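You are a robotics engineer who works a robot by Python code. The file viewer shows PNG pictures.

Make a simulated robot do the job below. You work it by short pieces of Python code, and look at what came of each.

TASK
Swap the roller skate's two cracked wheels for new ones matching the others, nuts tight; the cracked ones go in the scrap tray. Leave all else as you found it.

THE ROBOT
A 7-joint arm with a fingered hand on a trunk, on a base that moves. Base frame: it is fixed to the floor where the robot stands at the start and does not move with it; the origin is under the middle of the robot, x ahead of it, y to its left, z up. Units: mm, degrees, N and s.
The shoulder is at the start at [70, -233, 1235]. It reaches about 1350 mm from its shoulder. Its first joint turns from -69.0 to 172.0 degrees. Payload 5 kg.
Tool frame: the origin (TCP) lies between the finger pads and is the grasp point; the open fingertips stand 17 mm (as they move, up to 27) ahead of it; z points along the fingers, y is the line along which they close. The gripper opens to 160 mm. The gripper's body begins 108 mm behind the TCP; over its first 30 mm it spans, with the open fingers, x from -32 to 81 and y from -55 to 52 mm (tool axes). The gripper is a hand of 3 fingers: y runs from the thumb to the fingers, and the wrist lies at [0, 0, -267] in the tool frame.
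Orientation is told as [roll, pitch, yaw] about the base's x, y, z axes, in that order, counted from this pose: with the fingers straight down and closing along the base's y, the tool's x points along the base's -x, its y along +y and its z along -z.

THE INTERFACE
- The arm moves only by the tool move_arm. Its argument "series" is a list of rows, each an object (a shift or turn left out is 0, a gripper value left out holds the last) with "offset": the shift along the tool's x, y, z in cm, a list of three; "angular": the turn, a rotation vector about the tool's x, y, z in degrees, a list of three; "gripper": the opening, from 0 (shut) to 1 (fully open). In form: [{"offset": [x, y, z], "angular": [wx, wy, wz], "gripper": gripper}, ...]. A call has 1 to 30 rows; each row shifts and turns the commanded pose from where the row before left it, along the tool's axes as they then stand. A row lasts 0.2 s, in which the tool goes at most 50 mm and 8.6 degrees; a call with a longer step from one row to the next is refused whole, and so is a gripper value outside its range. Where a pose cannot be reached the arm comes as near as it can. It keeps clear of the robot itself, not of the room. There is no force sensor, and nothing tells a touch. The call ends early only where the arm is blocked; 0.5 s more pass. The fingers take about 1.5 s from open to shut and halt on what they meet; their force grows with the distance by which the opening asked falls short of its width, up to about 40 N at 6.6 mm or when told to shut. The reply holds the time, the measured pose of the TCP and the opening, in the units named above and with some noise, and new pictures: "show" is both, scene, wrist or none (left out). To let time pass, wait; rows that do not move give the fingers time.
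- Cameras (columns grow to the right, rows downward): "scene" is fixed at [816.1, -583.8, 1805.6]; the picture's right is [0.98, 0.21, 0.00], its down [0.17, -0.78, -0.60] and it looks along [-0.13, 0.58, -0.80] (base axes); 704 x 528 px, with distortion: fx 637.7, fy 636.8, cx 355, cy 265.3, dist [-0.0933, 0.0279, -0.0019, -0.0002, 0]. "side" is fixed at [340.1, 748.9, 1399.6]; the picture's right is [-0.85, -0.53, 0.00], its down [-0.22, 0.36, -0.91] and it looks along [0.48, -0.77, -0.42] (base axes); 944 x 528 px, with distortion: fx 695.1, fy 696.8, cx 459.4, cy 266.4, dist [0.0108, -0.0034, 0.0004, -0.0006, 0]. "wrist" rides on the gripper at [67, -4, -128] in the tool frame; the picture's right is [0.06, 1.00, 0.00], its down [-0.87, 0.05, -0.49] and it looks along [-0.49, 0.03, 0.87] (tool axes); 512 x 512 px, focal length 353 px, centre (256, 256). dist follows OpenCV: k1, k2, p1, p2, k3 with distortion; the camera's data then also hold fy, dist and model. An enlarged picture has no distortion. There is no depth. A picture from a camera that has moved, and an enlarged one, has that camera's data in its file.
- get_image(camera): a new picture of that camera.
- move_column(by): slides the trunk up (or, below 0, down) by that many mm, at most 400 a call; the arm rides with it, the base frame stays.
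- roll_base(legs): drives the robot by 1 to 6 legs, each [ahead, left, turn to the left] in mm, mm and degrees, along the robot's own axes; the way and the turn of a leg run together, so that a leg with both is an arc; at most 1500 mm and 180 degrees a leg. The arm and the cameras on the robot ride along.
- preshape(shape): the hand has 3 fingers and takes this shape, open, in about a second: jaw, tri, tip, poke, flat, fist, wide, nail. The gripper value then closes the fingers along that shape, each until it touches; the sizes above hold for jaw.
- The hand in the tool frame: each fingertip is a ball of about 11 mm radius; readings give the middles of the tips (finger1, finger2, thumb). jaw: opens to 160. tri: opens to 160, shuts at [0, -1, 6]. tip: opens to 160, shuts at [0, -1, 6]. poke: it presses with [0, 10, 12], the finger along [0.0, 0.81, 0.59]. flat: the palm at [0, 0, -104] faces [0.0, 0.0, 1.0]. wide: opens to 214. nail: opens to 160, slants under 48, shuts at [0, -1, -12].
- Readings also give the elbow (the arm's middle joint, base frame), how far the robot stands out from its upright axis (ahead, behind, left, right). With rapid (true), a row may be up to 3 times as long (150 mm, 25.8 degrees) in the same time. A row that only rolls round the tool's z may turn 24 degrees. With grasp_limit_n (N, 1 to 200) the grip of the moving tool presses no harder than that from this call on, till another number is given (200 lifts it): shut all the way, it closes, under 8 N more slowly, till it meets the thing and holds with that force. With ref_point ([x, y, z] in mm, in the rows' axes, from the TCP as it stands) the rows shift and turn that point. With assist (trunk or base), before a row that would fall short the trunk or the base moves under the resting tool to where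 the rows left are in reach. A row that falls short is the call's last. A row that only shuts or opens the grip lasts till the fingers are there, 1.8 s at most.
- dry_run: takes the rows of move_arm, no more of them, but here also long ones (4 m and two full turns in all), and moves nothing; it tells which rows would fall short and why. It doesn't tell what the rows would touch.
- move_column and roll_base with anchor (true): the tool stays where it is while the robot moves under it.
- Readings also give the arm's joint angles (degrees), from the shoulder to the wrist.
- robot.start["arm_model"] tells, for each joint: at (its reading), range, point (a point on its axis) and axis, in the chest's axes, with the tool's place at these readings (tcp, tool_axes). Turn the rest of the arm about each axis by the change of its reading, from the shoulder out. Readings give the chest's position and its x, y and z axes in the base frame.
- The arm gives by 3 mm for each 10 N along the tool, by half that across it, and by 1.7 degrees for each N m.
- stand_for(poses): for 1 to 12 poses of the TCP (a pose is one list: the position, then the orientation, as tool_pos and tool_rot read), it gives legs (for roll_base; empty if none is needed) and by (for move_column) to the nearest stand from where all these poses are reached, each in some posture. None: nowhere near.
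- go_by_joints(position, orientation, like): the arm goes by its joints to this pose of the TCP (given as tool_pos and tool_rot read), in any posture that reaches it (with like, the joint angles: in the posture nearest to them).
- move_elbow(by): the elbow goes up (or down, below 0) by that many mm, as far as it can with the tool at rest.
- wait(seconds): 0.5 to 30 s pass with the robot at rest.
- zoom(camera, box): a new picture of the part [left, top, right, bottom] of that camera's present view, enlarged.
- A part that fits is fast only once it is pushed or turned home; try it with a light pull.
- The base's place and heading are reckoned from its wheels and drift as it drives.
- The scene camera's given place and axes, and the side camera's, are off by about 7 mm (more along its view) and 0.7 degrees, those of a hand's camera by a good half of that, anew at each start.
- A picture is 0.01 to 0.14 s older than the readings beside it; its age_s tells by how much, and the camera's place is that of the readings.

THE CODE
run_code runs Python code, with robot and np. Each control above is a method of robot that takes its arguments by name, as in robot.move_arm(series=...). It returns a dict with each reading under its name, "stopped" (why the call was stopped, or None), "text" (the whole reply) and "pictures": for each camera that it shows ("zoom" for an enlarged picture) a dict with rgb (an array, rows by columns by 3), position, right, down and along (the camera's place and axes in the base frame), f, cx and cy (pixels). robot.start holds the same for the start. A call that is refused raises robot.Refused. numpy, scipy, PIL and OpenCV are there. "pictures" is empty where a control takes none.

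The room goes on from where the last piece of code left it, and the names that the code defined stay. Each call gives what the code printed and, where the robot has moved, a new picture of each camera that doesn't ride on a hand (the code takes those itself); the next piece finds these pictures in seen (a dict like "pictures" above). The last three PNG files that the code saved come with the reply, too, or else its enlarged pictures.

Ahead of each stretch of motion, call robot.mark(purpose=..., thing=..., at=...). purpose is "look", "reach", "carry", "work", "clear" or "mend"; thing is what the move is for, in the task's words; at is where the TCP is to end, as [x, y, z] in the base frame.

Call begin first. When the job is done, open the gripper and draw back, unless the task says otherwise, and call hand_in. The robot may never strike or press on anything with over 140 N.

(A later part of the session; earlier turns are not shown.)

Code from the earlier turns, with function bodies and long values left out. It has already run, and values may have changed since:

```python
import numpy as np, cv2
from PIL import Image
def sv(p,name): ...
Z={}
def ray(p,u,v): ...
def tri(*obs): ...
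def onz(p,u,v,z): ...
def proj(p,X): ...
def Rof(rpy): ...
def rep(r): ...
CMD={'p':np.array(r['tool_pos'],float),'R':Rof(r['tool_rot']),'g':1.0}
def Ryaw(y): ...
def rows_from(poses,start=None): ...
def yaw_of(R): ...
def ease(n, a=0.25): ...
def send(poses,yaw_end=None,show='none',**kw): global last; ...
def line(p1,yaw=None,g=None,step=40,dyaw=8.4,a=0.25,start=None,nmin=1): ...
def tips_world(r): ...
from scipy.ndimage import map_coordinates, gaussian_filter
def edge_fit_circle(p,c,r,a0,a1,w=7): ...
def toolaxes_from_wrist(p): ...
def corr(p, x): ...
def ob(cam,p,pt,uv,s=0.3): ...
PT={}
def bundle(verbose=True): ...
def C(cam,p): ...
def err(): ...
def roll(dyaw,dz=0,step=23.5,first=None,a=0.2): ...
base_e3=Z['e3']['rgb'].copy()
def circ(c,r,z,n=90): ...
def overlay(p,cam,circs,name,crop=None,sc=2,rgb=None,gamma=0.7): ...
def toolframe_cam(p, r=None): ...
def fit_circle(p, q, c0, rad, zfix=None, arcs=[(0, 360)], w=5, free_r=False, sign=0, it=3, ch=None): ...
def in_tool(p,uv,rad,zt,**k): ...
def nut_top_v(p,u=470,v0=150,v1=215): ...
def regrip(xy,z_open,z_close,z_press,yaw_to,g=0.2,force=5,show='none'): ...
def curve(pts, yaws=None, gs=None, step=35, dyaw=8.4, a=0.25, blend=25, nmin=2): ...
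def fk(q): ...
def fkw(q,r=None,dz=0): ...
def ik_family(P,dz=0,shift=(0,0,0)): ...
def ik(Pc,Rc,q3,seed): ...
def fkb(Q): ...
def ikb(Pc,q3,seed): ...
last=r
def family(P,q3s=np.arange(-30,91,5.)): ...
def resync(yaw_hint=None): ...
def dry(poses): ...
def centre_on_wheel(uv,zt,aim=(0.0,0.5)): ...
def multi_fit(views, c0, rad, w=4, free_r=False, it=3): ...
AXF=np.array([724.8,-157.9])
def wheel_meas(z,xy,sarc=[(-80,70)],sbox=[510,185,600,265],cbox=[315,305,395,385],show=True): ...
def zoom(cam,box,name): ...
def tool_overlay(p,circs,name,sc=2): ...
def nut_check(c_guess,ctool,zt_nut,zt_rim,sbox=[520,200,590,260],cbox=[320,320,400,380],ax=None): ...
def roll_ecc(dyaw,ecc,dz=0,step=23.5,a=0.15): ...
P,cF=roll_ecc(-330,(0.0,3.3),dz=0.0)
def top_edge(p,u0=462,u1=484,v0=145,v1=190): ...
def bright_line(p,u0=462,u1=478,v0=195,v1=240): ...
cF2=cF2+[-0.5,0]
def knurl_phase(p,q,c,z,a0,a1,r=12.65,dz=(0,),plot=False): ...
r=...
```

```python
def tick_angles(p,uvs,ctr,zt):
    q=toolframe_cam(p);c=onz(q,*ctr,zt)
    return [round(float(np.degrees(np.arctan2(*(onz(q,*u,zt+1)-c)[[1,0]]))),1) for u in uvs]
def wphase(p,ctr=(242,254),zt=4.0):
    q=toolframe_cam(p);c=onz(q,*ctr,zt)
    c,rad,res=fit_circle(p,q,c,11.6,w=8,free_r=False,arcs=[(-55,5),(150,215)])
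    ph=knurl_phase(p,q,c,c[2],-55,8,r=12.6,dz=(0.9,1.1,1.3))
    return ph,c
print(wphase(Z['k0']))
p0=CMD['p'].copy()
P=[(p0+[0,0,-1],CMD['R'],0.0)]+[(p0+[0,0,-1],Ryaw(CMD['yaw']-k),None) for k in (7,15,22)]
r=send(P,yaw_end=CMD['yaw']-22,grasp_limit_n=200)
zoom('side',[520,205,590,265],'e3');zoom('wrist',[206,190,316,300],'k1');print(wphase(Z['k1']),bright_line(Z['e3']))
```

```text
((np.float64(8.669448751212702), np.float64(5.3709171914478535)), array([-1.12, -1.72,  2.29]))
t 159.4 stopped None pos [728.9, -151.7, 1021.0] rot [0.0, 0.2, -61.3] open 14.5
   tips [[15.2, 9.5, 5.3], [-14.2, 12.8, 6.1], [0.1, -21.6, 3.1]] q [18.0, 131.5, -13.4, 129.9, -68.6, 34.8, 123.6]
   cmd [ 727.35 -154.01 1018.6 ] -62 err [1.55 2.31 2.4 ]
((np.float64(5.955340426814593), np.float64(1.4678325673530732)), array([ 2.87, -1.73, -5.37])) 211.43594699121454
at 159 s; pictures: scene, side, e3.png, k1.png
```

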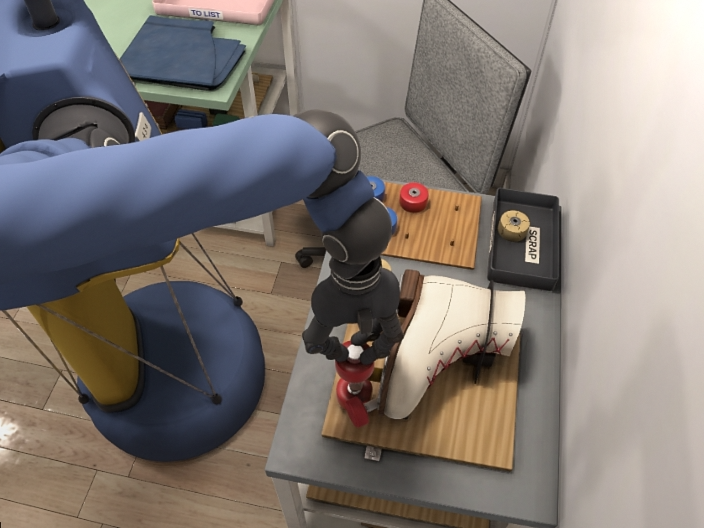

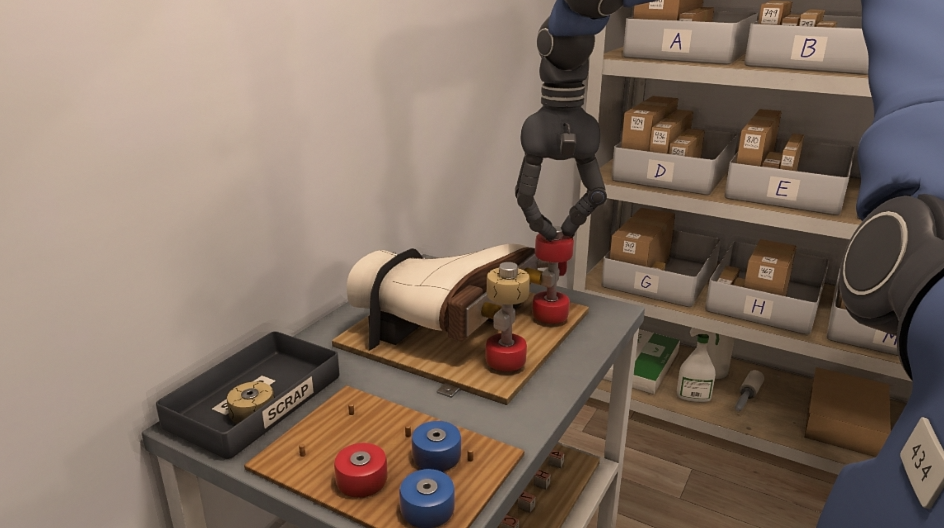

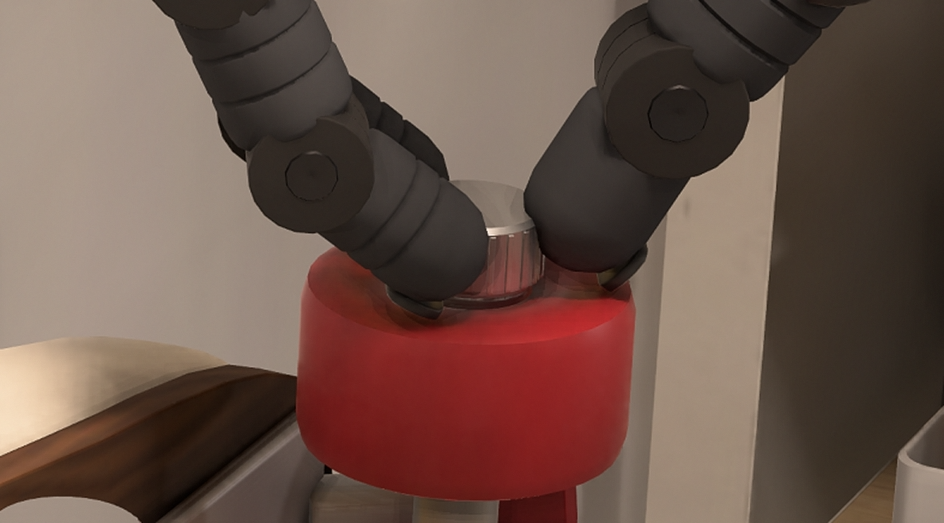

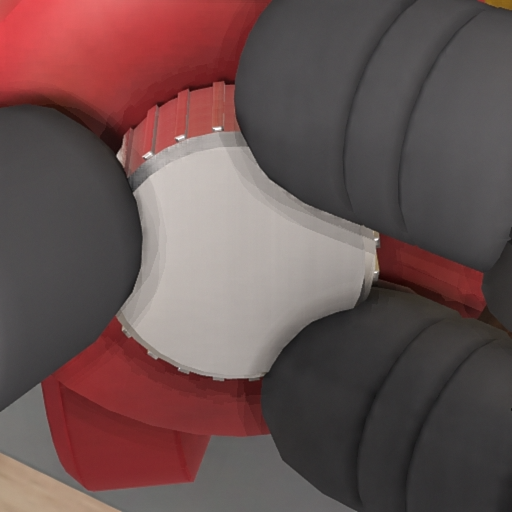

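```python
Z['t_a']=Z['e3']
def side_phase(p,ax,ztop,a0=75,a1=175):
    q=C('side',p);return knurl_phase(p,q,ax,ztop,a0,a1,r=12.6,dz=np.arange(-9,-2,0.5))
p0=CMD['p'].copy()
r=send([(p0,Ryaw(CMD['yaw']-k),None) for k in (4.5,9)],yaw_end=CMD['yaw']-9)
zoom('side',[520,205,590,265],'e3');zoom('wrist',[206,190,316,300],'k2')
print(side_phase(Z['t_a'],AXF,1018.1,120,175),side_phase(Z['e3'],AXF,1018.1,120,175))
a=np.vstack([Z['t_a']['rgb'][200:310,400:560],Z['e3']['rgb'][200:310,400:560]])
Image.fromarray((255*(cv2.resize(a,None,fx=4,fy=4,interpolation=cv2.INTER_CUBIC)/255.)**0.6).astype(np.uint8)).save('o2.png')
```

```text
t 160.0 stopped None pos [728.3, -152.0, 1021.2] rot [0.3, 0.1, -70.1] open 14.6
   tips [[14.6, 8.6, 5.2], [-14.2, 12.8, 6.1], [0.1, -21.6, 3.1]] q [18.5, 131.0, -13.2, 130.1, -69.1, 34.3, 132.5]
   cmd [ 727.35 -154.01 1018.6 ] -71 err [0.95 2.01 2.6 ]
(np.float64(14.804724112931673), np.float64(2.2165826418013785)) (np.float64(7.39795964377186), np.float64(2.0806956180272396))
at 160 s; pictures: scene, side, e3.png, k2.png, o2.png
```

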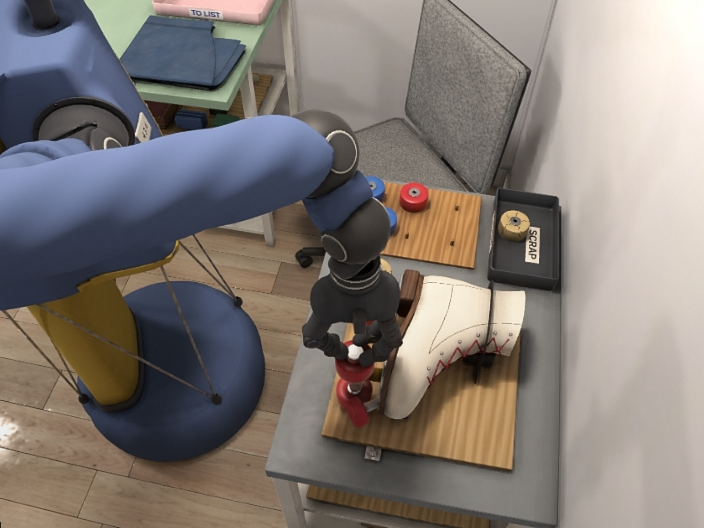

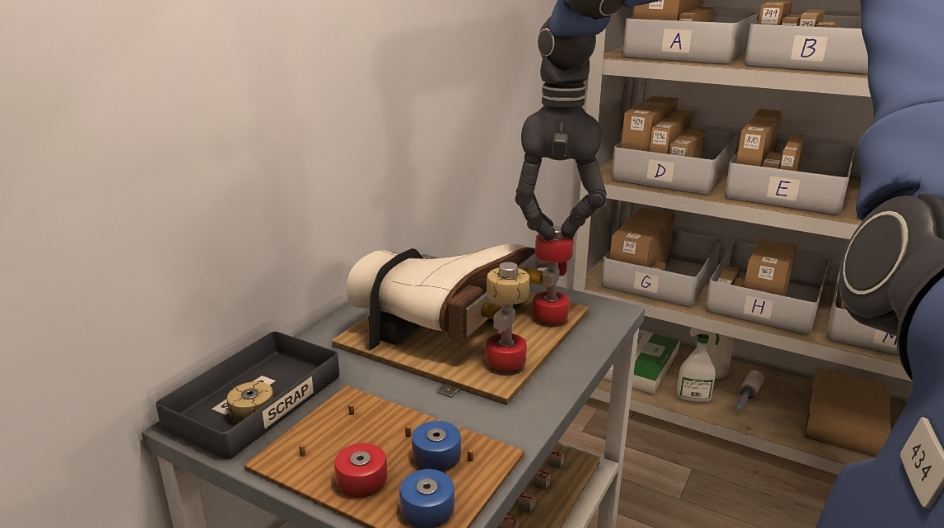

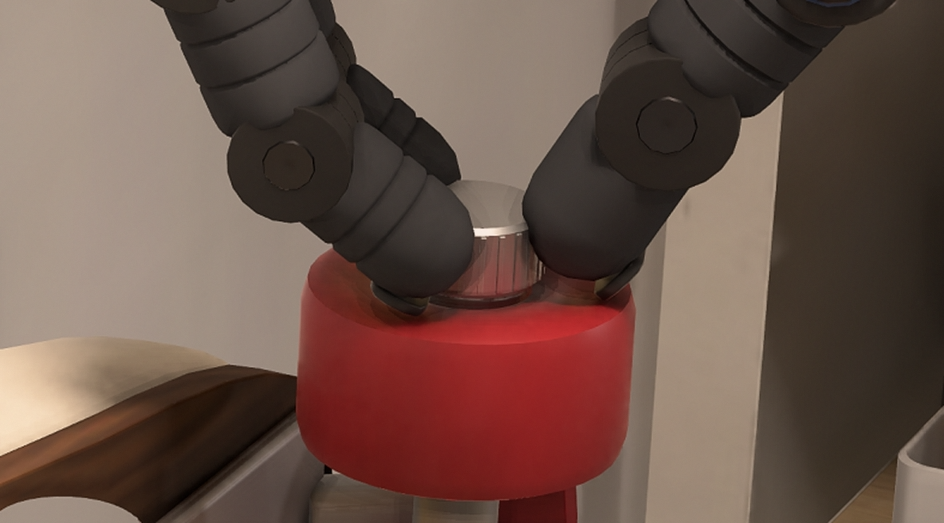

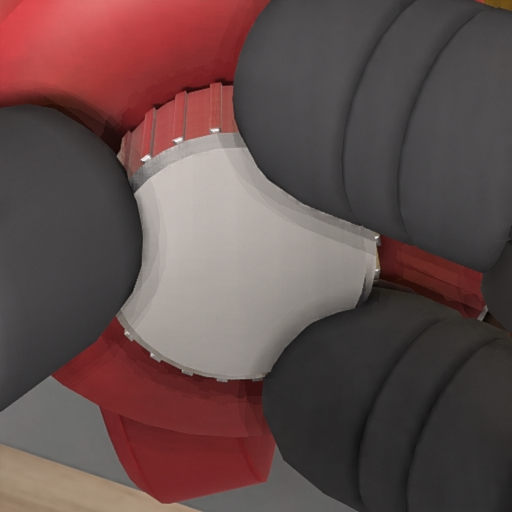

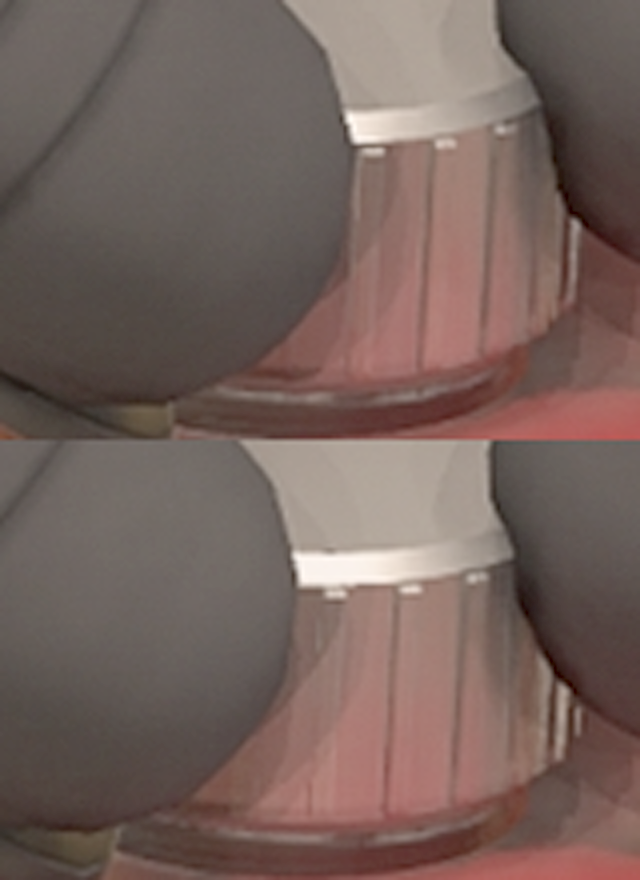

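```python
ref={'rgb':base_e3,**{k:v for k,v in Z['e3'].items() if k!='rgb'}}
print('ref',bright_line(ref,482,496,215,240),side_phase(ref,AXF,1018.1,95,150),'now',bright_line(Z['e3'],482,496,215,240))
ph=side_phase(Z['e3'],AXF,1018.1,115,160)[0]
for k in range(2):
    p0=CMD['p'].copy()
    r=send([(p0,Ryaw(CMD['yaw']-k_),None) for k_ in (6,12)],yaw_end=CMD['yaw']-12)
    zoom('side',[520,205,590,265],'e3');zoom('wrist',[206,190,316,300],'k%d'%(3+k))
    ph2=side_phase(Z['e3'],AXF,1018.1,105-12*k,150-12*k)[0];turn=(ph-ph2+1.5)%15-1.5;ph=ph2
    print('nut turned',turn,'edge',bright_line(Z['e3'],482,496,215,240))
    if turn<4 or r['tool_pos'][2]>1024.5: break
```

```text
ref 227.8580679565046 (np.float64(6.033848110913847), np.float64(1.6533183370262208)) now 227.83698283592622
t 160.8 stopped None pos [728.3, -151.5, 1021.4] rot [0.4, 0.3, -82.5] open 14.3
   tips [[15.0, 6.8, 3.9], [-14.5, 13.3, 5.3], [0.1, -21.6, 3.1]] q [19.0, 130.2, -13.0, 130.1, -70.0, 34.1, 144.8]
   cmd [ 727.35 -154.01 1018.6 ] -83 err [0.95 2.51 2.8 ]
nut turned 4.043032090586543 edge 227.81616239892958
t 161.5 stopped None pos [728.9, -150.6, 1022.5] rot [0.2, 0.3, -94.4] open 14.1
   tips [[15.4, 5.4, 4.4], [-14.5, 13.3, 5.3], [-0.2, -20.3, 3.1]] q [18.8, 130.2, -12.6, 129.9, -70.4, 34.5, 156.6]
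   cmd [ 727.35 -154.01 1018.6 ] -95 err [1.55 3.41 3.9 ]
nut turned 12.789287610512563 edge 227.8476940194038
at 161 s; pictures: scene, side, k3.png, e3.png, k4.png
```

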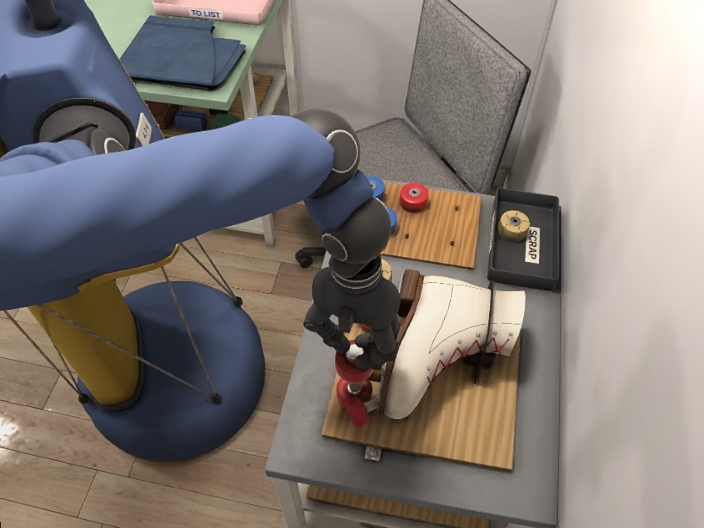

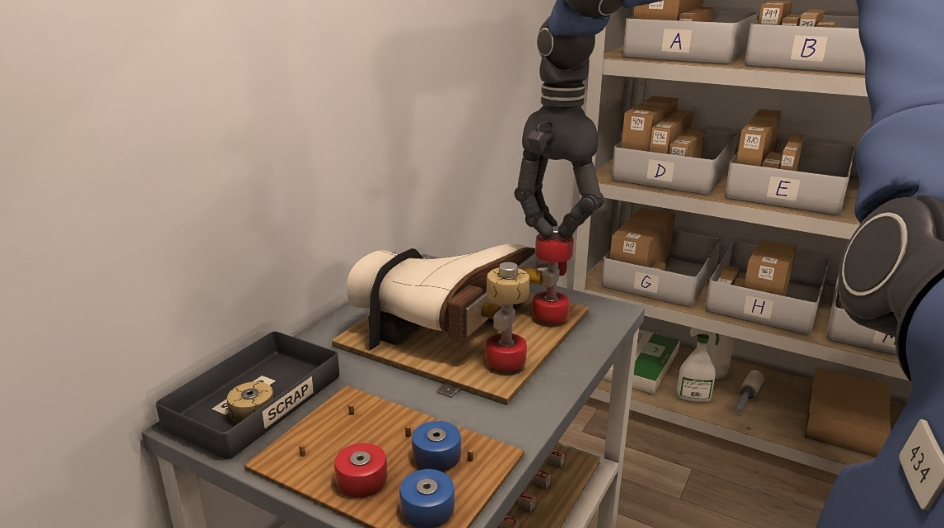

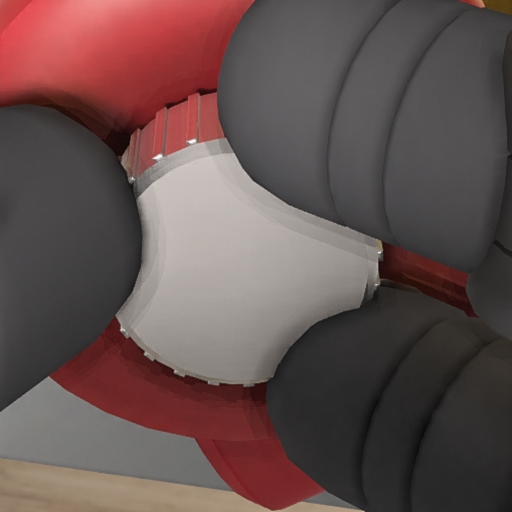

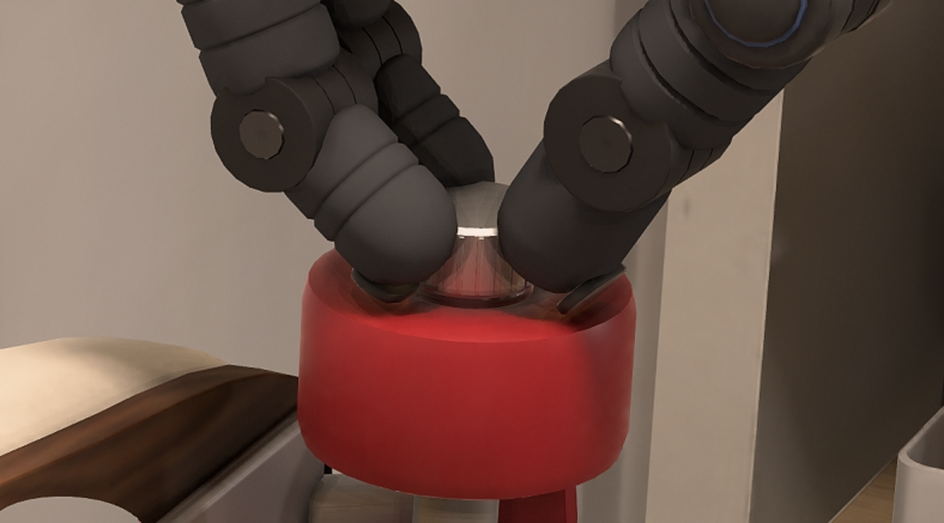

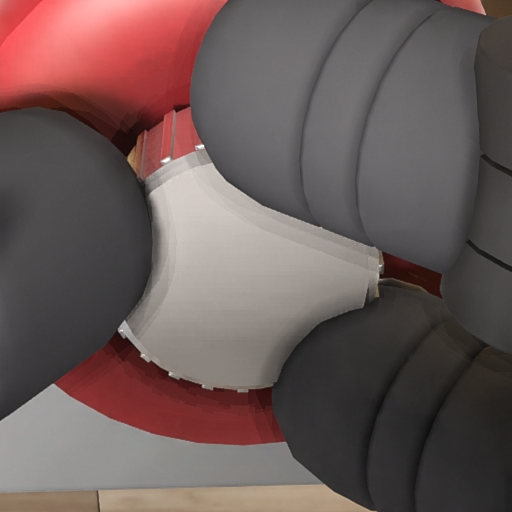

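```python
robot.mark(purpose='clear',thing='front nut',at=[728,-153,1050])
p0=CMD['p'].copy()
r=send([(p0+[0,0,2],CMD['R'],0.15),(p0+[0,0,6],CMD['R'],0.22)])
robot.mark(purpose='reach',thing='nut of the rear cracked wheel',at=[724.3,2.5,1022.5])
P=curve([p0+[0,0,36],[724,2.3,1055],[724,2.3,1040]],yaws=[-94,-82,-82],gs=[0.22,0.22,0.22],step=30,blend=[14,12],a=0.3)
if dry(P).startswith('every'):
    r=send(P,yaw_end=-82,show='wrist')
    zoom('wrist',[156,120,356,320],'e2');zoom('side',[520,205,590,265],'e3');zoom('side',[473,240,543,300],'h0')
    print('front nut edge',bright_line(Z['e3'],482,496,215,240),side_phase(Z['e3'],AXF,1018.1,95,150))
```

```text
t 162.3 stopped None pos [727.6, -152.7, 1026.6] rot [0.1, 0.2, -94.7] open 23.1
   tips [[14.6, 10.5, 4.8], [-14.8, 18.8, 6.2], [-0.5, -24.1, 3.0]] q [18.9, 130.5, -12.4, 129.7, -70.7, 35.1, 156.5]
   cmd [ 727.35 -154.01 1024.6 ] -95 err [0.25 1.31 2.  ]
every row is in reach
fingertips at the last pose, as now bent (base frame): [[741.0, 19.0, 1037.0], [751.0, -10.0, 1036.0], [695.0, -2.0, 1038.0]]
t 164.6 stopped None pos [725.6, 1.9, 1042.6] rot [-0.1, -0.1, -81.8] open 36.6
   tips [[14.7, 28.0, 6.1], [-14.7, 28.1, 6.4], [-0.2, -29.4, 4.2]] q [0.7, 132.8, 12.4, 132.2, -65.5, 38.0, 164.4]
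   cmd [ 724.     2.3 1040. ] -82 err [ 1.6 -0.4  2.6]
front nut edge 228.86604296450705 (np.float64(2.054414878871548), np.float64(1.3063697703818165))
at 165 s; pictures: scene, side, e2.png, e3.png, h0.png
```

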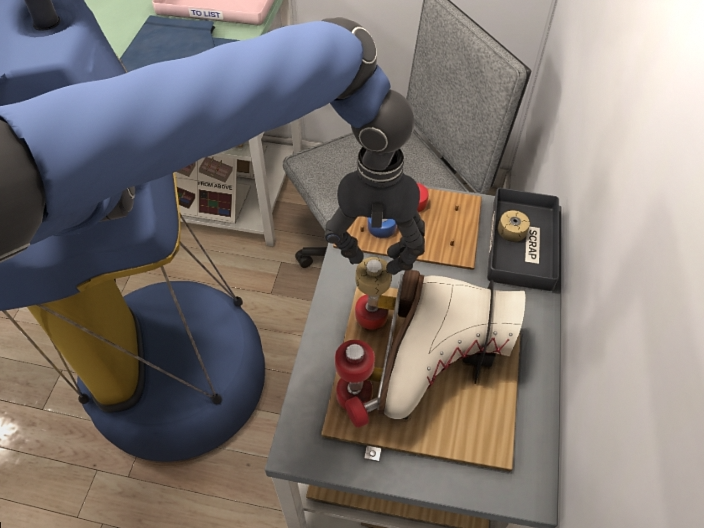

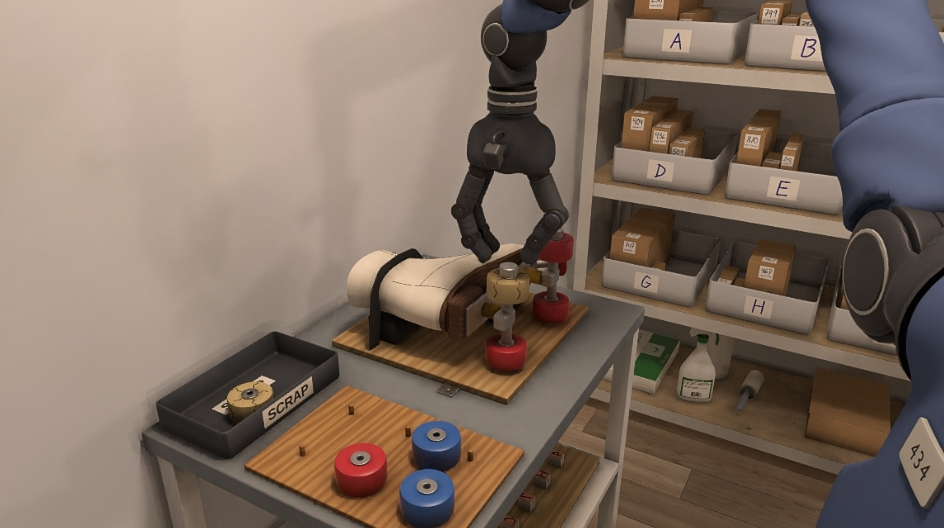

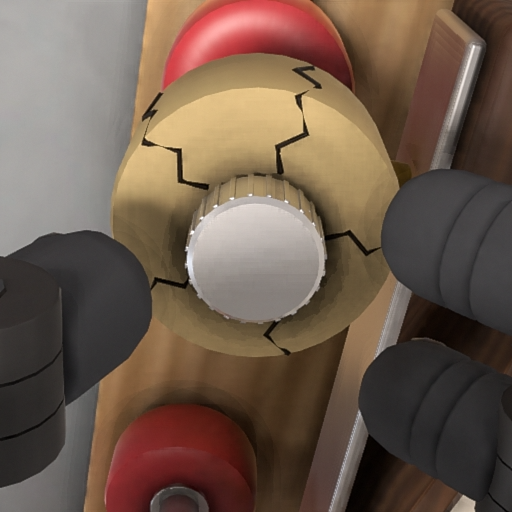

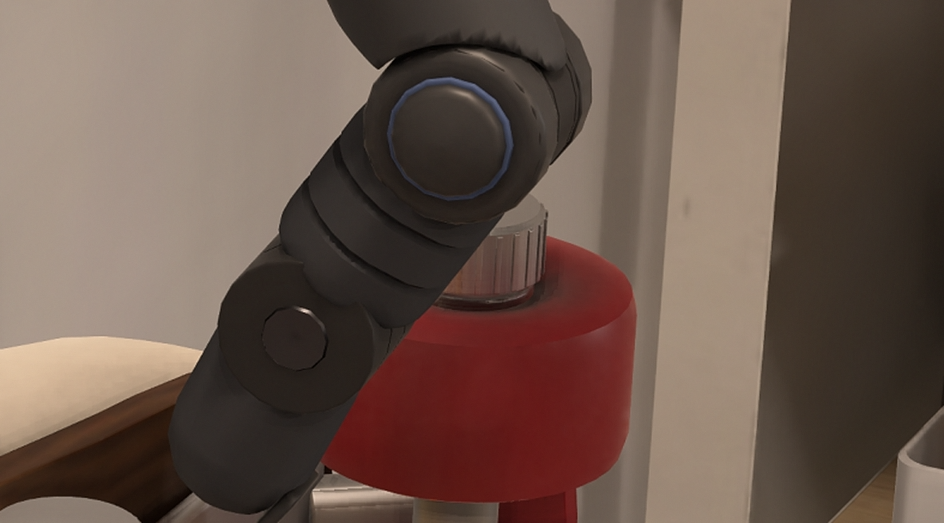

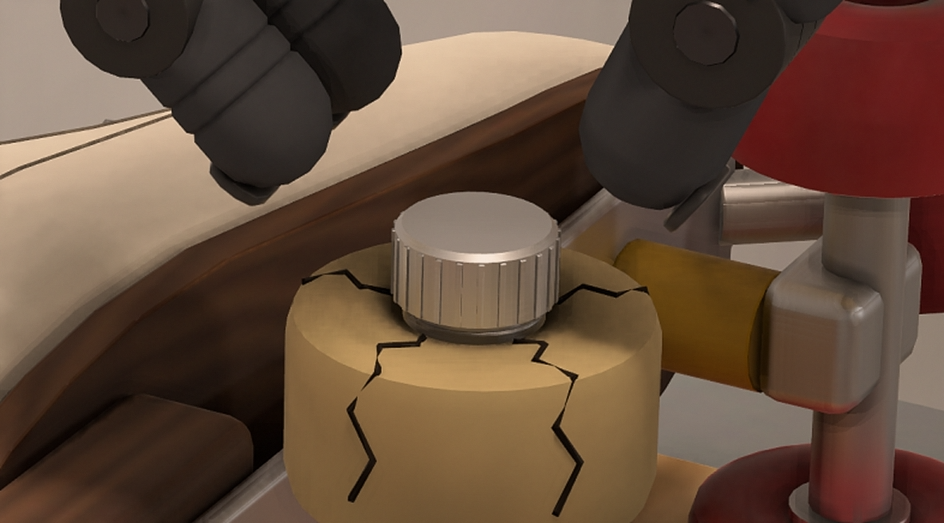

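```python
g=in_tool(Z['e2'],(256,261),11.55,23.5,w=3,free_r=True);print(g)
g2=in_tool(Z['e2'],(256,261),11.55,23.5,w=3);print(g2)
wr=in_tool(Z['e2'],(256,226),28.15,38,w=5,arcs=[(-60,60),(130,230)]);print(wr)
Rl=Rof(last['tool_rot']);print('rear nut reported',np.array(last['tool_pos'])+Rl@g[0])
qs=C('side',Z['h0'])
f=edge_fit_circle(Z['h0'],(263,118),68,-30,80);t_=edge_fit_circle(Z['h0'],(657,133),76,80,200);print(f,t_)
off=np.array([2.4,5.5,0]);T_=tips_world(last)-off
print([proj(qs,t) for t in T_], 'px/mm', qs['f']/((T_[0]-qs['position'])@qs['along']))
print(proj(qs,PT['nH']))
Z['href']=Z['h0']
print('ref line',bright_line(Z['h0'],468,484,235,275))
```

```text
(array([-0.73, -1.87, 23.5 ]), np.float64(11.809769194160268), np.float64(0.1541819245350986))
(array([ 0.79, -1.97, 20.1 ]), 11.55, np.float64(0.1489972419389778))
(array([ 1.99, -1.82, 34.86]), 28.15, np.float64(0.15470097685677686))
rear nut reported [ 723.82    0.87 1019.1 ]
(array([263.37, 119.07,  68.61]), np.float64(1.3256680932553035)) (array([656.72, 131.28,  77.44]), np.float64(0.5066783416106513))
[array([265.19, 114.9 ]), array([334.34,  46.4 ]), array([661.88, 126.23])] px/mm 6.66445511409533
[475.59 221.74]
ref line 253.2908020237332
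at 165 s; pictures: none, as the robot has not moved
```

```python
cH=CMD['p'][:2]+[-1.15,-0.45]
P=line([cH[0],cH[1],1023.8],g=0.2,step=7,a=0.3)
P+=[(P[-1][0],P[-1][1],0.0)]
r=send(P,grasp_limit_n=4)
if r['opening']<22:
    r=send([(CMD['p']+[0,0,-2],CMD['R'],None),(CMD['p']+[0,0,-4.2],CMD['R'],None)])
HB=[473,240,543,300]
zoom('side',HB,'e3');zoom('wrist',[156,160,356,360],'e2');
```

```text
t 166.9 stopped None pos [723.0, 1.0, 1025.0] rot [-0.1, 0.0, -81.8] open 15.1
   tips [[14.9, 16.7, 6.1], [-14.5, 16.5, 6.5], [0.3, -19.1, 4.5]] q [0.1, 131.8, 12.0, 133.4, -64.9, 36.1, 165.3]
   cmd [ 722.85    1.85 1023.8 ] -82 err [ 0.15 -0.85  1.2 ]
t 167.8 stopped None pos [723.7, 2.0, 1021.2] rot [-0.2, 0.0, -81.8] open 15.8
   tips [[14.9, 16.7, 6.1], [-14.5, 16.5, 6.5], [0.3, -20.2, 4.8]] q [-0.4, 131.7, 11.9, 133.4, -64.8, 35.8, 165.4]
   cmd [ 722.85    1.85 1019.6 ] -82 err [0.85 0.15 1.6 ]
at 168 s; pictures: scene, side, e3.png, e2.png
```

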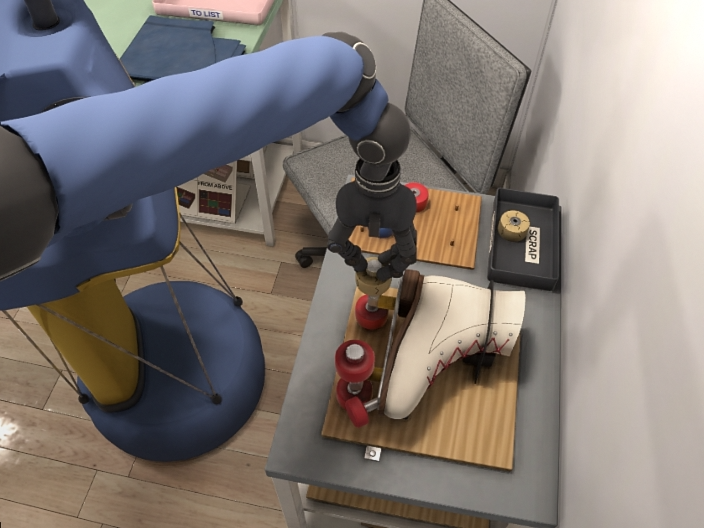

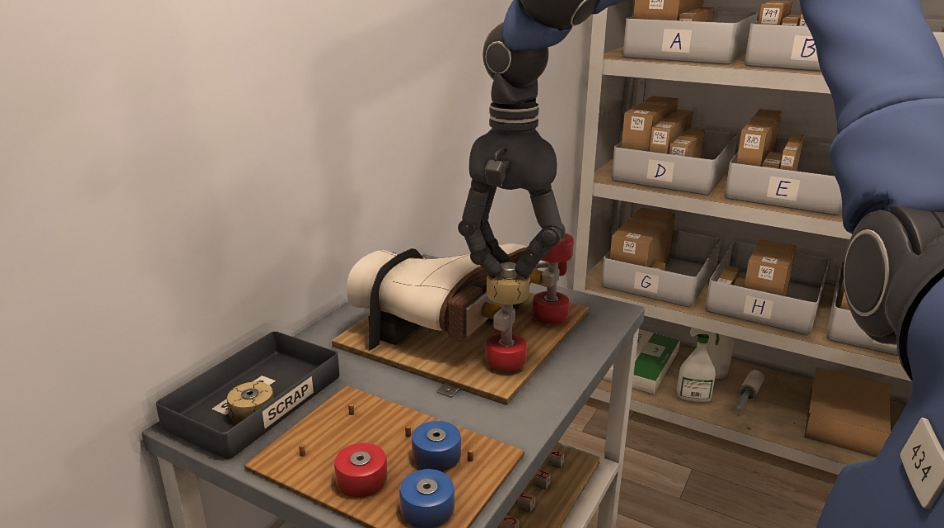

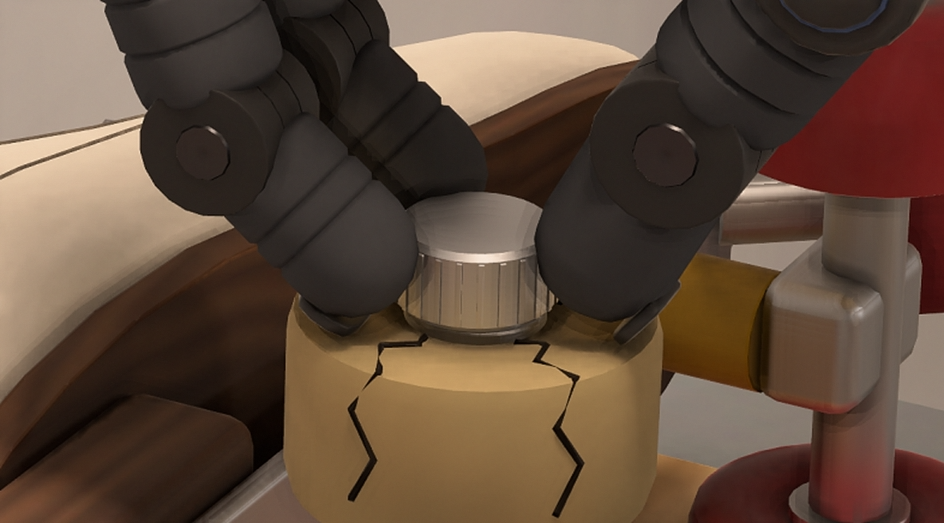

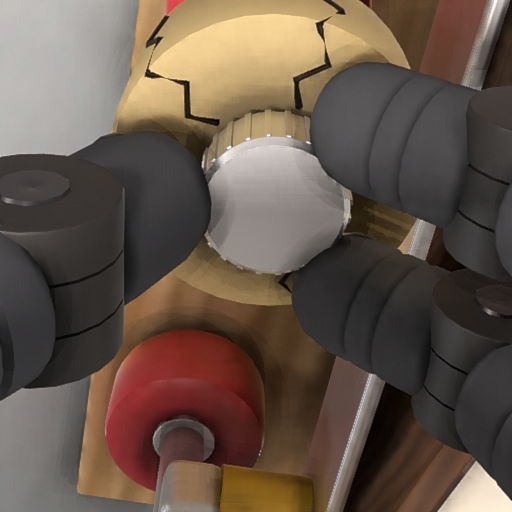

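```python
robot.mark(purpose='work',thing='nut of the rear cracked wheel',at=[725,2.3,1023])
CMD0=CMD['p'].copy()
r=send([(CMD0+[0,0,-1.2],CMD['R'],0.0)]+[(p_+[0,0,-1.2],R_,None) for p_,R_,_ in roll_ecc(58,(0,1.9),step=15,a=0.3)[0]],yaw_end=CMD['yaw']+58,grasp_limit_n=200)
zoom('wrist',[156,160,356,360],'e5')
if r['tool_pos'][2]<1025:
    P,cH3=roll_ecc(272,(0,1.9),dz=1.5,a=0.12)
    r=send(P,yaw_end=CMD['yaw']+272,grasp_limit_n=10)
zoom('side',HB,'e3');zoom('wrist',[156,160,356,360],'e2');print(bright_line(Z['e3'],455,470,220,275),bright_line(Z['href'],455,470,220,275))
```

```text
t 169.6 stopped None pos [723.0, 0.1, 1022.6] rot [-0.2, -0.1, -23.9] open 14.5
   tips [[14.9, 13.7, 4.7], [-14.6, 13.9, 5.3], [0.2, -17.9, 4.1]] q [0.1, 133.1, 10.2, 133.5, -62.9, 35.6, 107.5]
   cmd [ 723.96    0.38 1018.4 ] -24 err [-0.96 -0.28  4.2 ]
t 173.0 stopped None pos [722.9, 2.9, 1022.5] rot [0.0, -0.2, -112.2] open 13.4
   tips [[14.5, 15.9, 5.7], [-14.8, 15.6, 6.7], [0.6, -19.7, 5.5]] q [0.3, 134.4, 9.6, 133.5, -61.3, 36.2, -163.7]
   cmd [ 722.97    2.83 1019.9 ] 248 err [-0.07  0.07  2.6 ]
245.8296855991349 252.63772365592112
at 173 s; pictures: scene, side, e5.png, e3.png, e2.png
```

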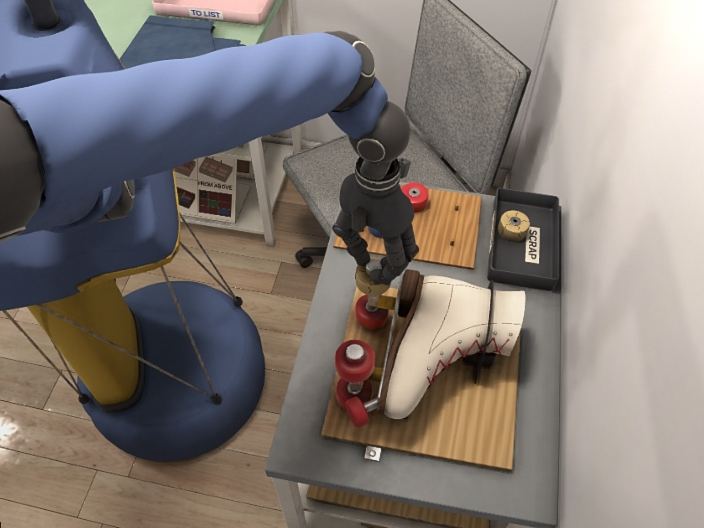

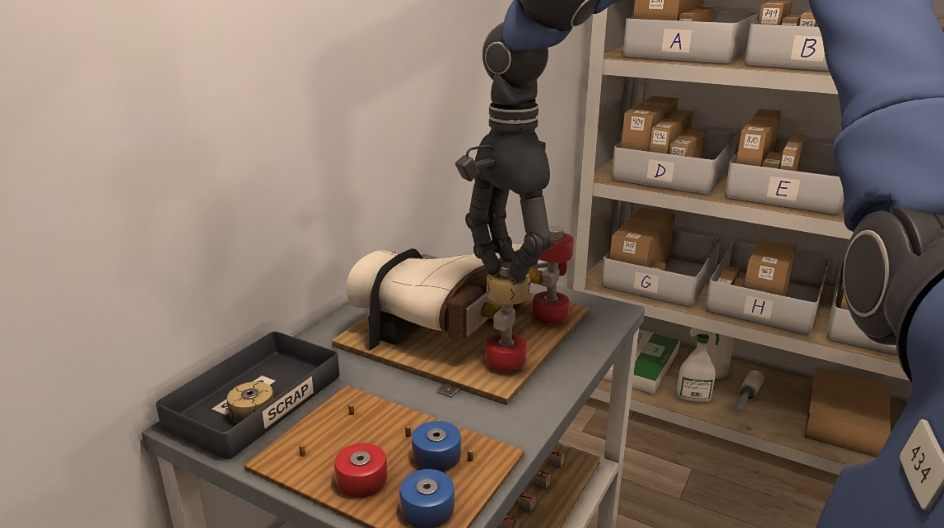

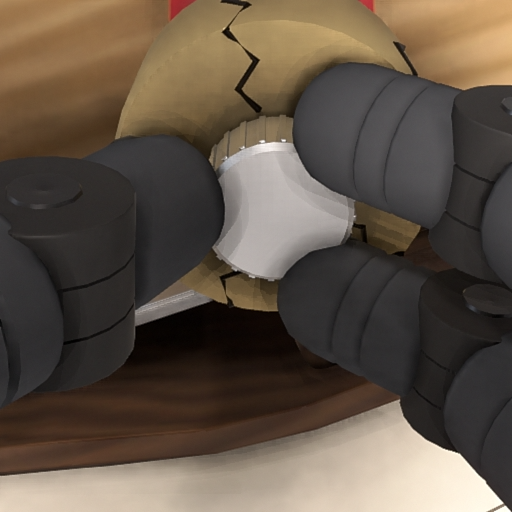

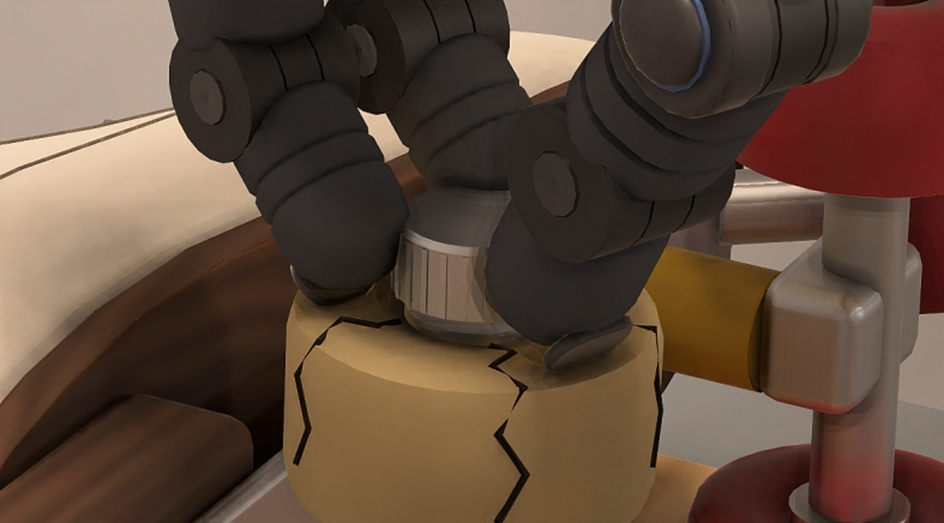

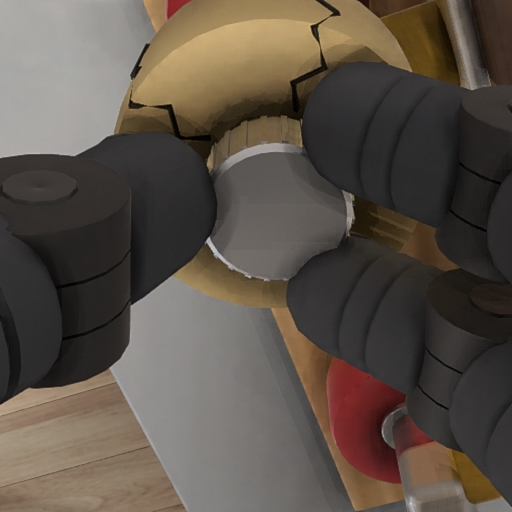

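```python
cH=np.array([725.0,2.0]);HREF=bright_line(Z['href'],455,470,220,275)
for k in range(3):
    r=regrip(cH,1024.5,1023.5,1020.6,-84,force=4)
    if r['opening']>22: print('caught');break
    r=send(roll(334,dz=1.2,a=0.12),yaw_end=250,grasp_limit_n=10)
    zoom('side',HB,'e3');rise=(HREF-bright_line(Z['e3'],455,470,210,275))/6.0;print('rise',rise)
    if r['opening']<11 or r['tool_pos'][2]>1028 or abs(rise-1.15*(k+2))>0.4: print('check');break
zoom('wrist',[156,160,356,360],'e2');
```

```text
t 179.1 stopped None pos [726.9, 2.1, 1022.8] rot [0.0, -0.2, -83.6] open 16.5
   tips [[15.2, 14.0, 6.8], [-15.2, 12.7, 6.5], [0.0, -23.6, 4.3]] q [-2.0, 128.1, 16.6, 132.9, -70.4, 35.2, 166.6]
   cmd [ 725.     2.  1020.6] -84 err [1.9 0.1 2.2]
t 183.1 stopped None pos [725.6, 1.4, 1023.0] rot [-0.1, -0.2, -109.6] open 15.1
   tips [[15.6, 13.6, 6.5], [-14.7, 12.3, 5.3], [-0.4, -23.8, 4.1]] q [0.6, 135.1, 8.4, 133.3, -60.2, 36.3, -166.6]
   cmd [ 725.     2.  1021.8] 250 err [ 0.6 -0.6  1.2]
rise 2.2657284085046903
t 190.1 stopped None pos [725.8, 2.2, 1022.6] rot [-0.2, 0.0, -83.8] open 15.1
   tips [[15.6, 13.6, 6.5], [-15.1, 14.8, 5.9], [-0.1, -23.3, 4.7]] q [-1.8, 128.7, 15.6, 133.1, -69.1, 35.3, 167.0]
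   cmd [ 725.     2.  1020.6] -84 err [0.8 0.2 2. ]
t 194.2 stopped None pos [727.2, 1.8, 1023.6] rot [-0.1, 0.1, -109.7] open 13.9
   tips [[15.3, 11.8, 6.3], [-15.2, 13.8, 6.1], [-0.1, -23.3, 4.7]] q [0.1, 133.0, 10.6, 133.0, -63.1, 36.1, -166.9]
   cmd [ 725.     2.  1021.8] 250 err [ 2.2 -0.2  1.8]
rise 3.4505739707911167
t 201.2 stopped None pos [726.3, 2.6, 1022.8] rot [0.2, -0.1, -84.0] open 14.6
   tips [[15.0, 14.1, 6.2], [-15.2, 13.8, 6.1], [-0.1, -23.3, 4.7]] q [-2.4, 127.2, 17.6, 133.1, -71.3, 34.9, 167.0]
   cmd [ 725.     2.  1020.6] -84 err [1.3 0.6 2.2]
t 205.3 stopped None pos [726.3, 2.6, 1023.1] rot [0.1, -0.1, -109.8] open 13.1
   tips [[14.4, 12.4, 6.0], [-14.6, 13.1, 6.8], [-0.4, -21.8, 6.2]] q [0.4, 134.1, 9.5, 133.3, -61.6, 36.0, -166.5]
   cmd [ 725.     2.  1021.8] 250 err [1.3 0.6 1.3]
rise 4.619994083183097
at 205 s; pictures: scene, side, e3.png, e2.png
```

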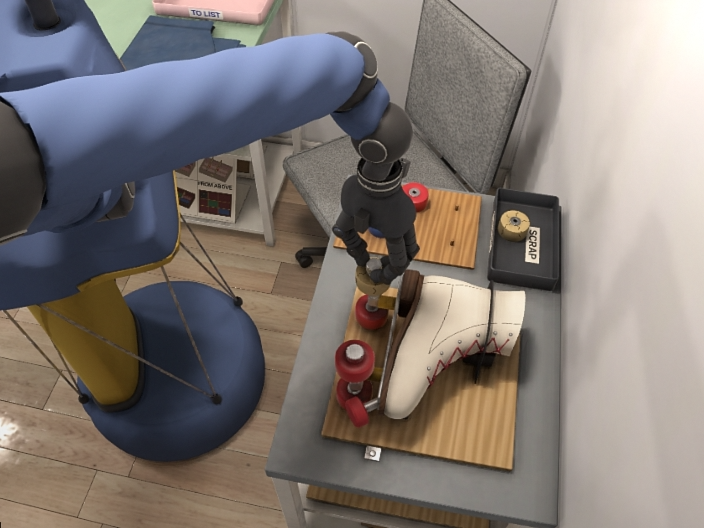

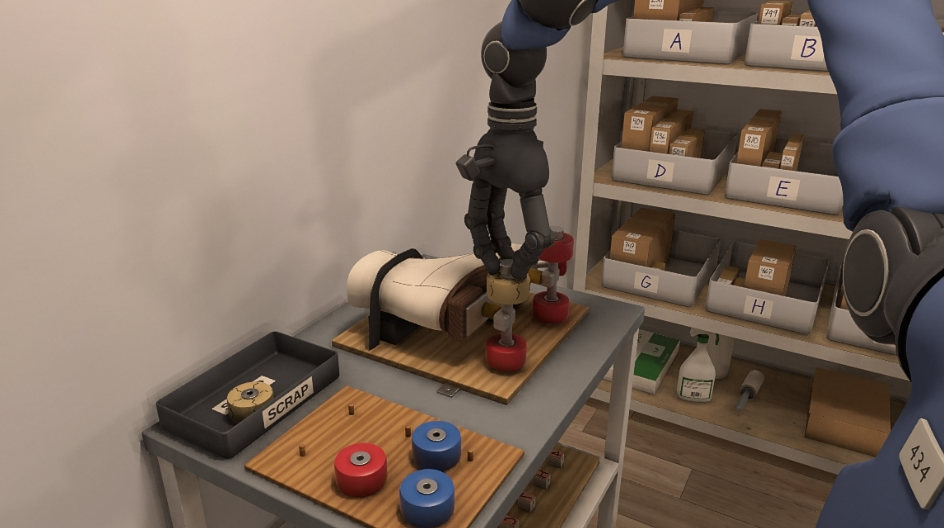

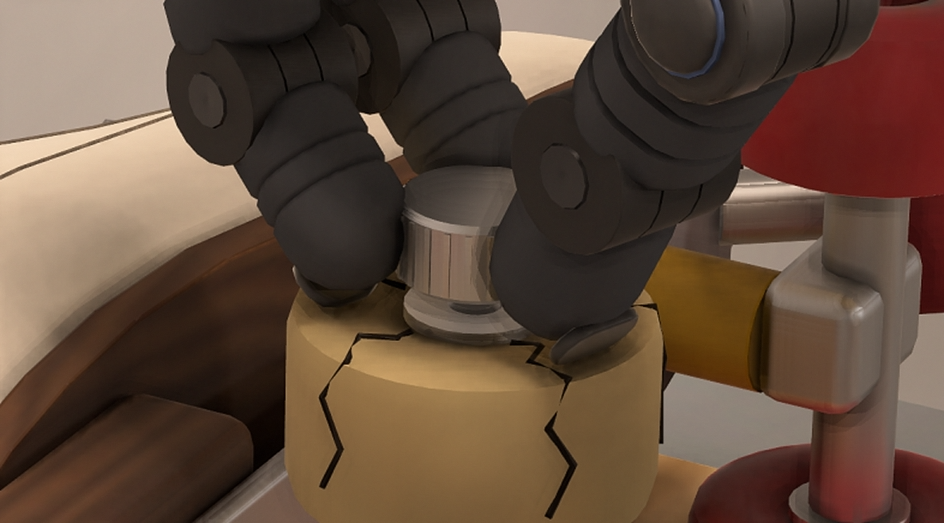

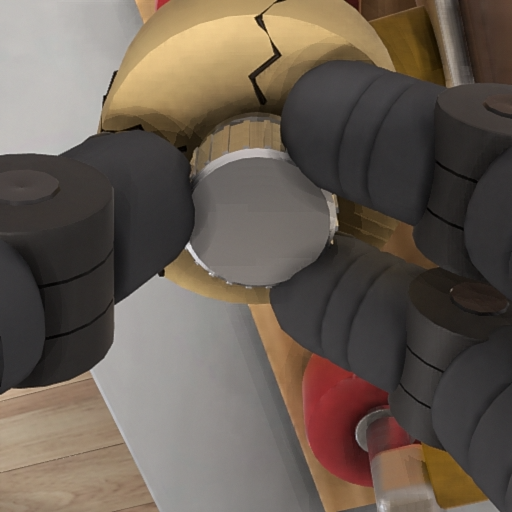

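```python
r=regrip(cH+[-0.5,0],1024.8,1023.8,None,-60,force=6)
if r['opening']<22:
    P=roll(200,dz=1.0,a=0.18)
    P+=[(P[-1][0]+[0,0,2],P[-1][1],None),(P[-1][0]+[0,0,4],P[-1][1],None)]
    r=send(P,yaw_end=140,grasp_limit_n=9)
    zoom('side',HB,'e3');zoom('wrist',[156,160,356,360],'e2')
```

```text
t 211.6 stopped None pos [725.7, 1.5, 1024.6] rot [-0.2, 0.0, -59.9] open 14.1
   tips [[14.8, 14.6, 6.2], [-14.8, 13.3, 6.7], [-0.1, -23.5, 5.0]] q [-1.7, 128.4, 16.0, 132.8, -69.8, 35.6, 142.8]
   cmd [ 724.5    2.  1023.8] -60 err [ 1.2 -0.5  0.8]
t 214.6 stopped None pos [725.4, 0.9, 1029.0] rot [0.3, -0.2, 140.4] open 11.9
   tips [[14.8, 13.5, 7.4], [-14.9, 12.0, 6.0], [-0.3, -22.3, 4.6]] q [0.6, 134.2, 9.9, 133.0, -62.3, 37.0, -56.9]
   cmd [ 724.5    2.  1028.8] 140 err [ 0.9 -1.1  0.2]
at 215 s; pictures: scene, side, e3.png, e2.png
```

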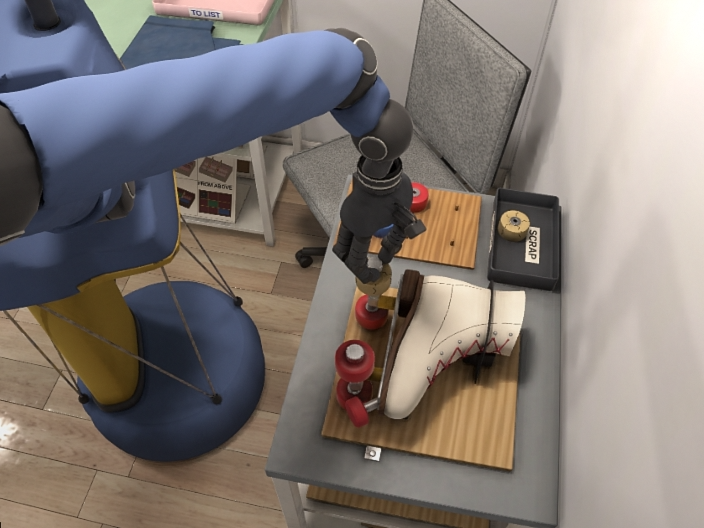

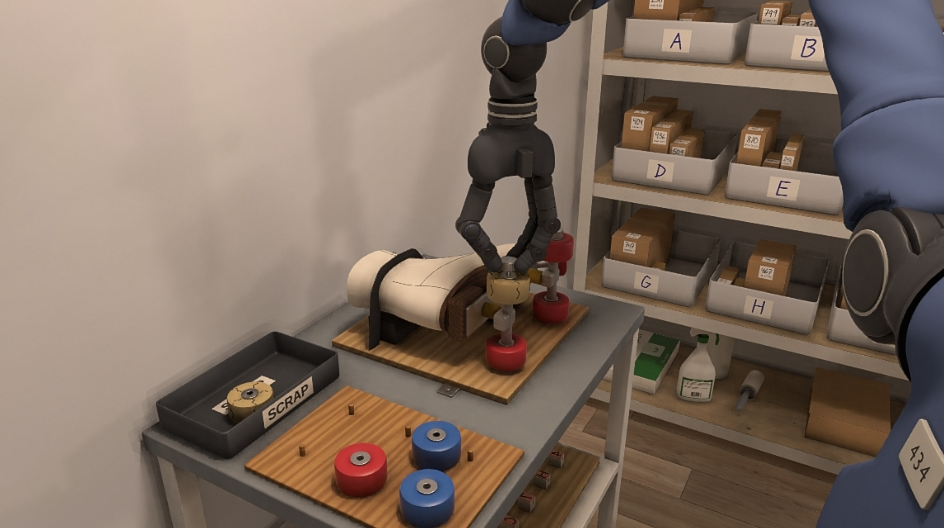

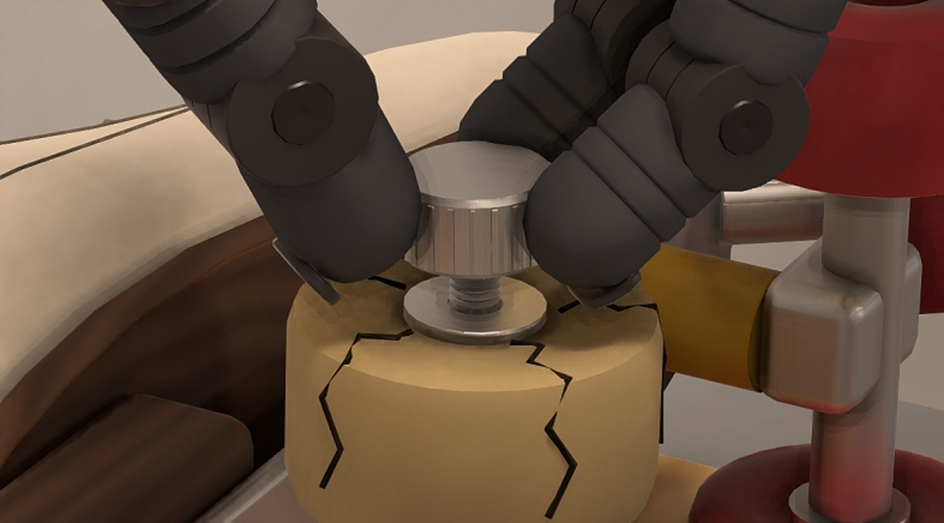

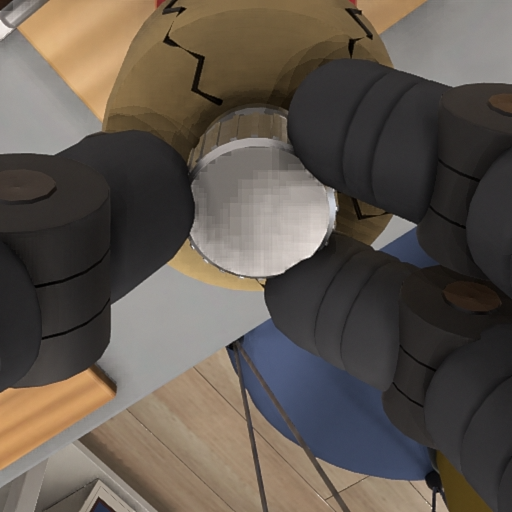

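```python
robot.mark(purpose='carry',thing='rear nut',at=[727.3,-154,1033])
p0=CMD['p'].copy()
P=curve([[p0[0],p0[1],1053],[726.8,-154,1053],[726.8,-154,1037]],step=25,blend=[12,14],a=0.35)
if dry(P).startswith('every'):
    r=send(P,show='wrist')
    nut_check([AXF[0],AXF[1],1034.5],[0.5,-1.0],2.5,34)
```

```text
every row is in reach
fingertips at the last pose, as now bent (base frame): [[730.0, -174.0, 1031.0], [708.0, -154.0, 1032.0], [741.0, -138.0, 1033.0]]
t 217.4 stopped None pos [728.6, -153.5, 1038.2] rot [0.3, 0.1, 139.9] open 13.2
   tips [[14.8, 13.5, 7.4], [-14.9, 12.0, 6.0], [0.5, -22.2, 4.0]] q [18.6, 130.8, -10.9, 129.0, -72.4, 36.2, -78.8]
   cmd [ 726.8 -154.  1037. ] 140 err [1.8 0.5 1.2]
at 217 s; pictures: scene, side, tmp.png, o2.png, o1.png
```

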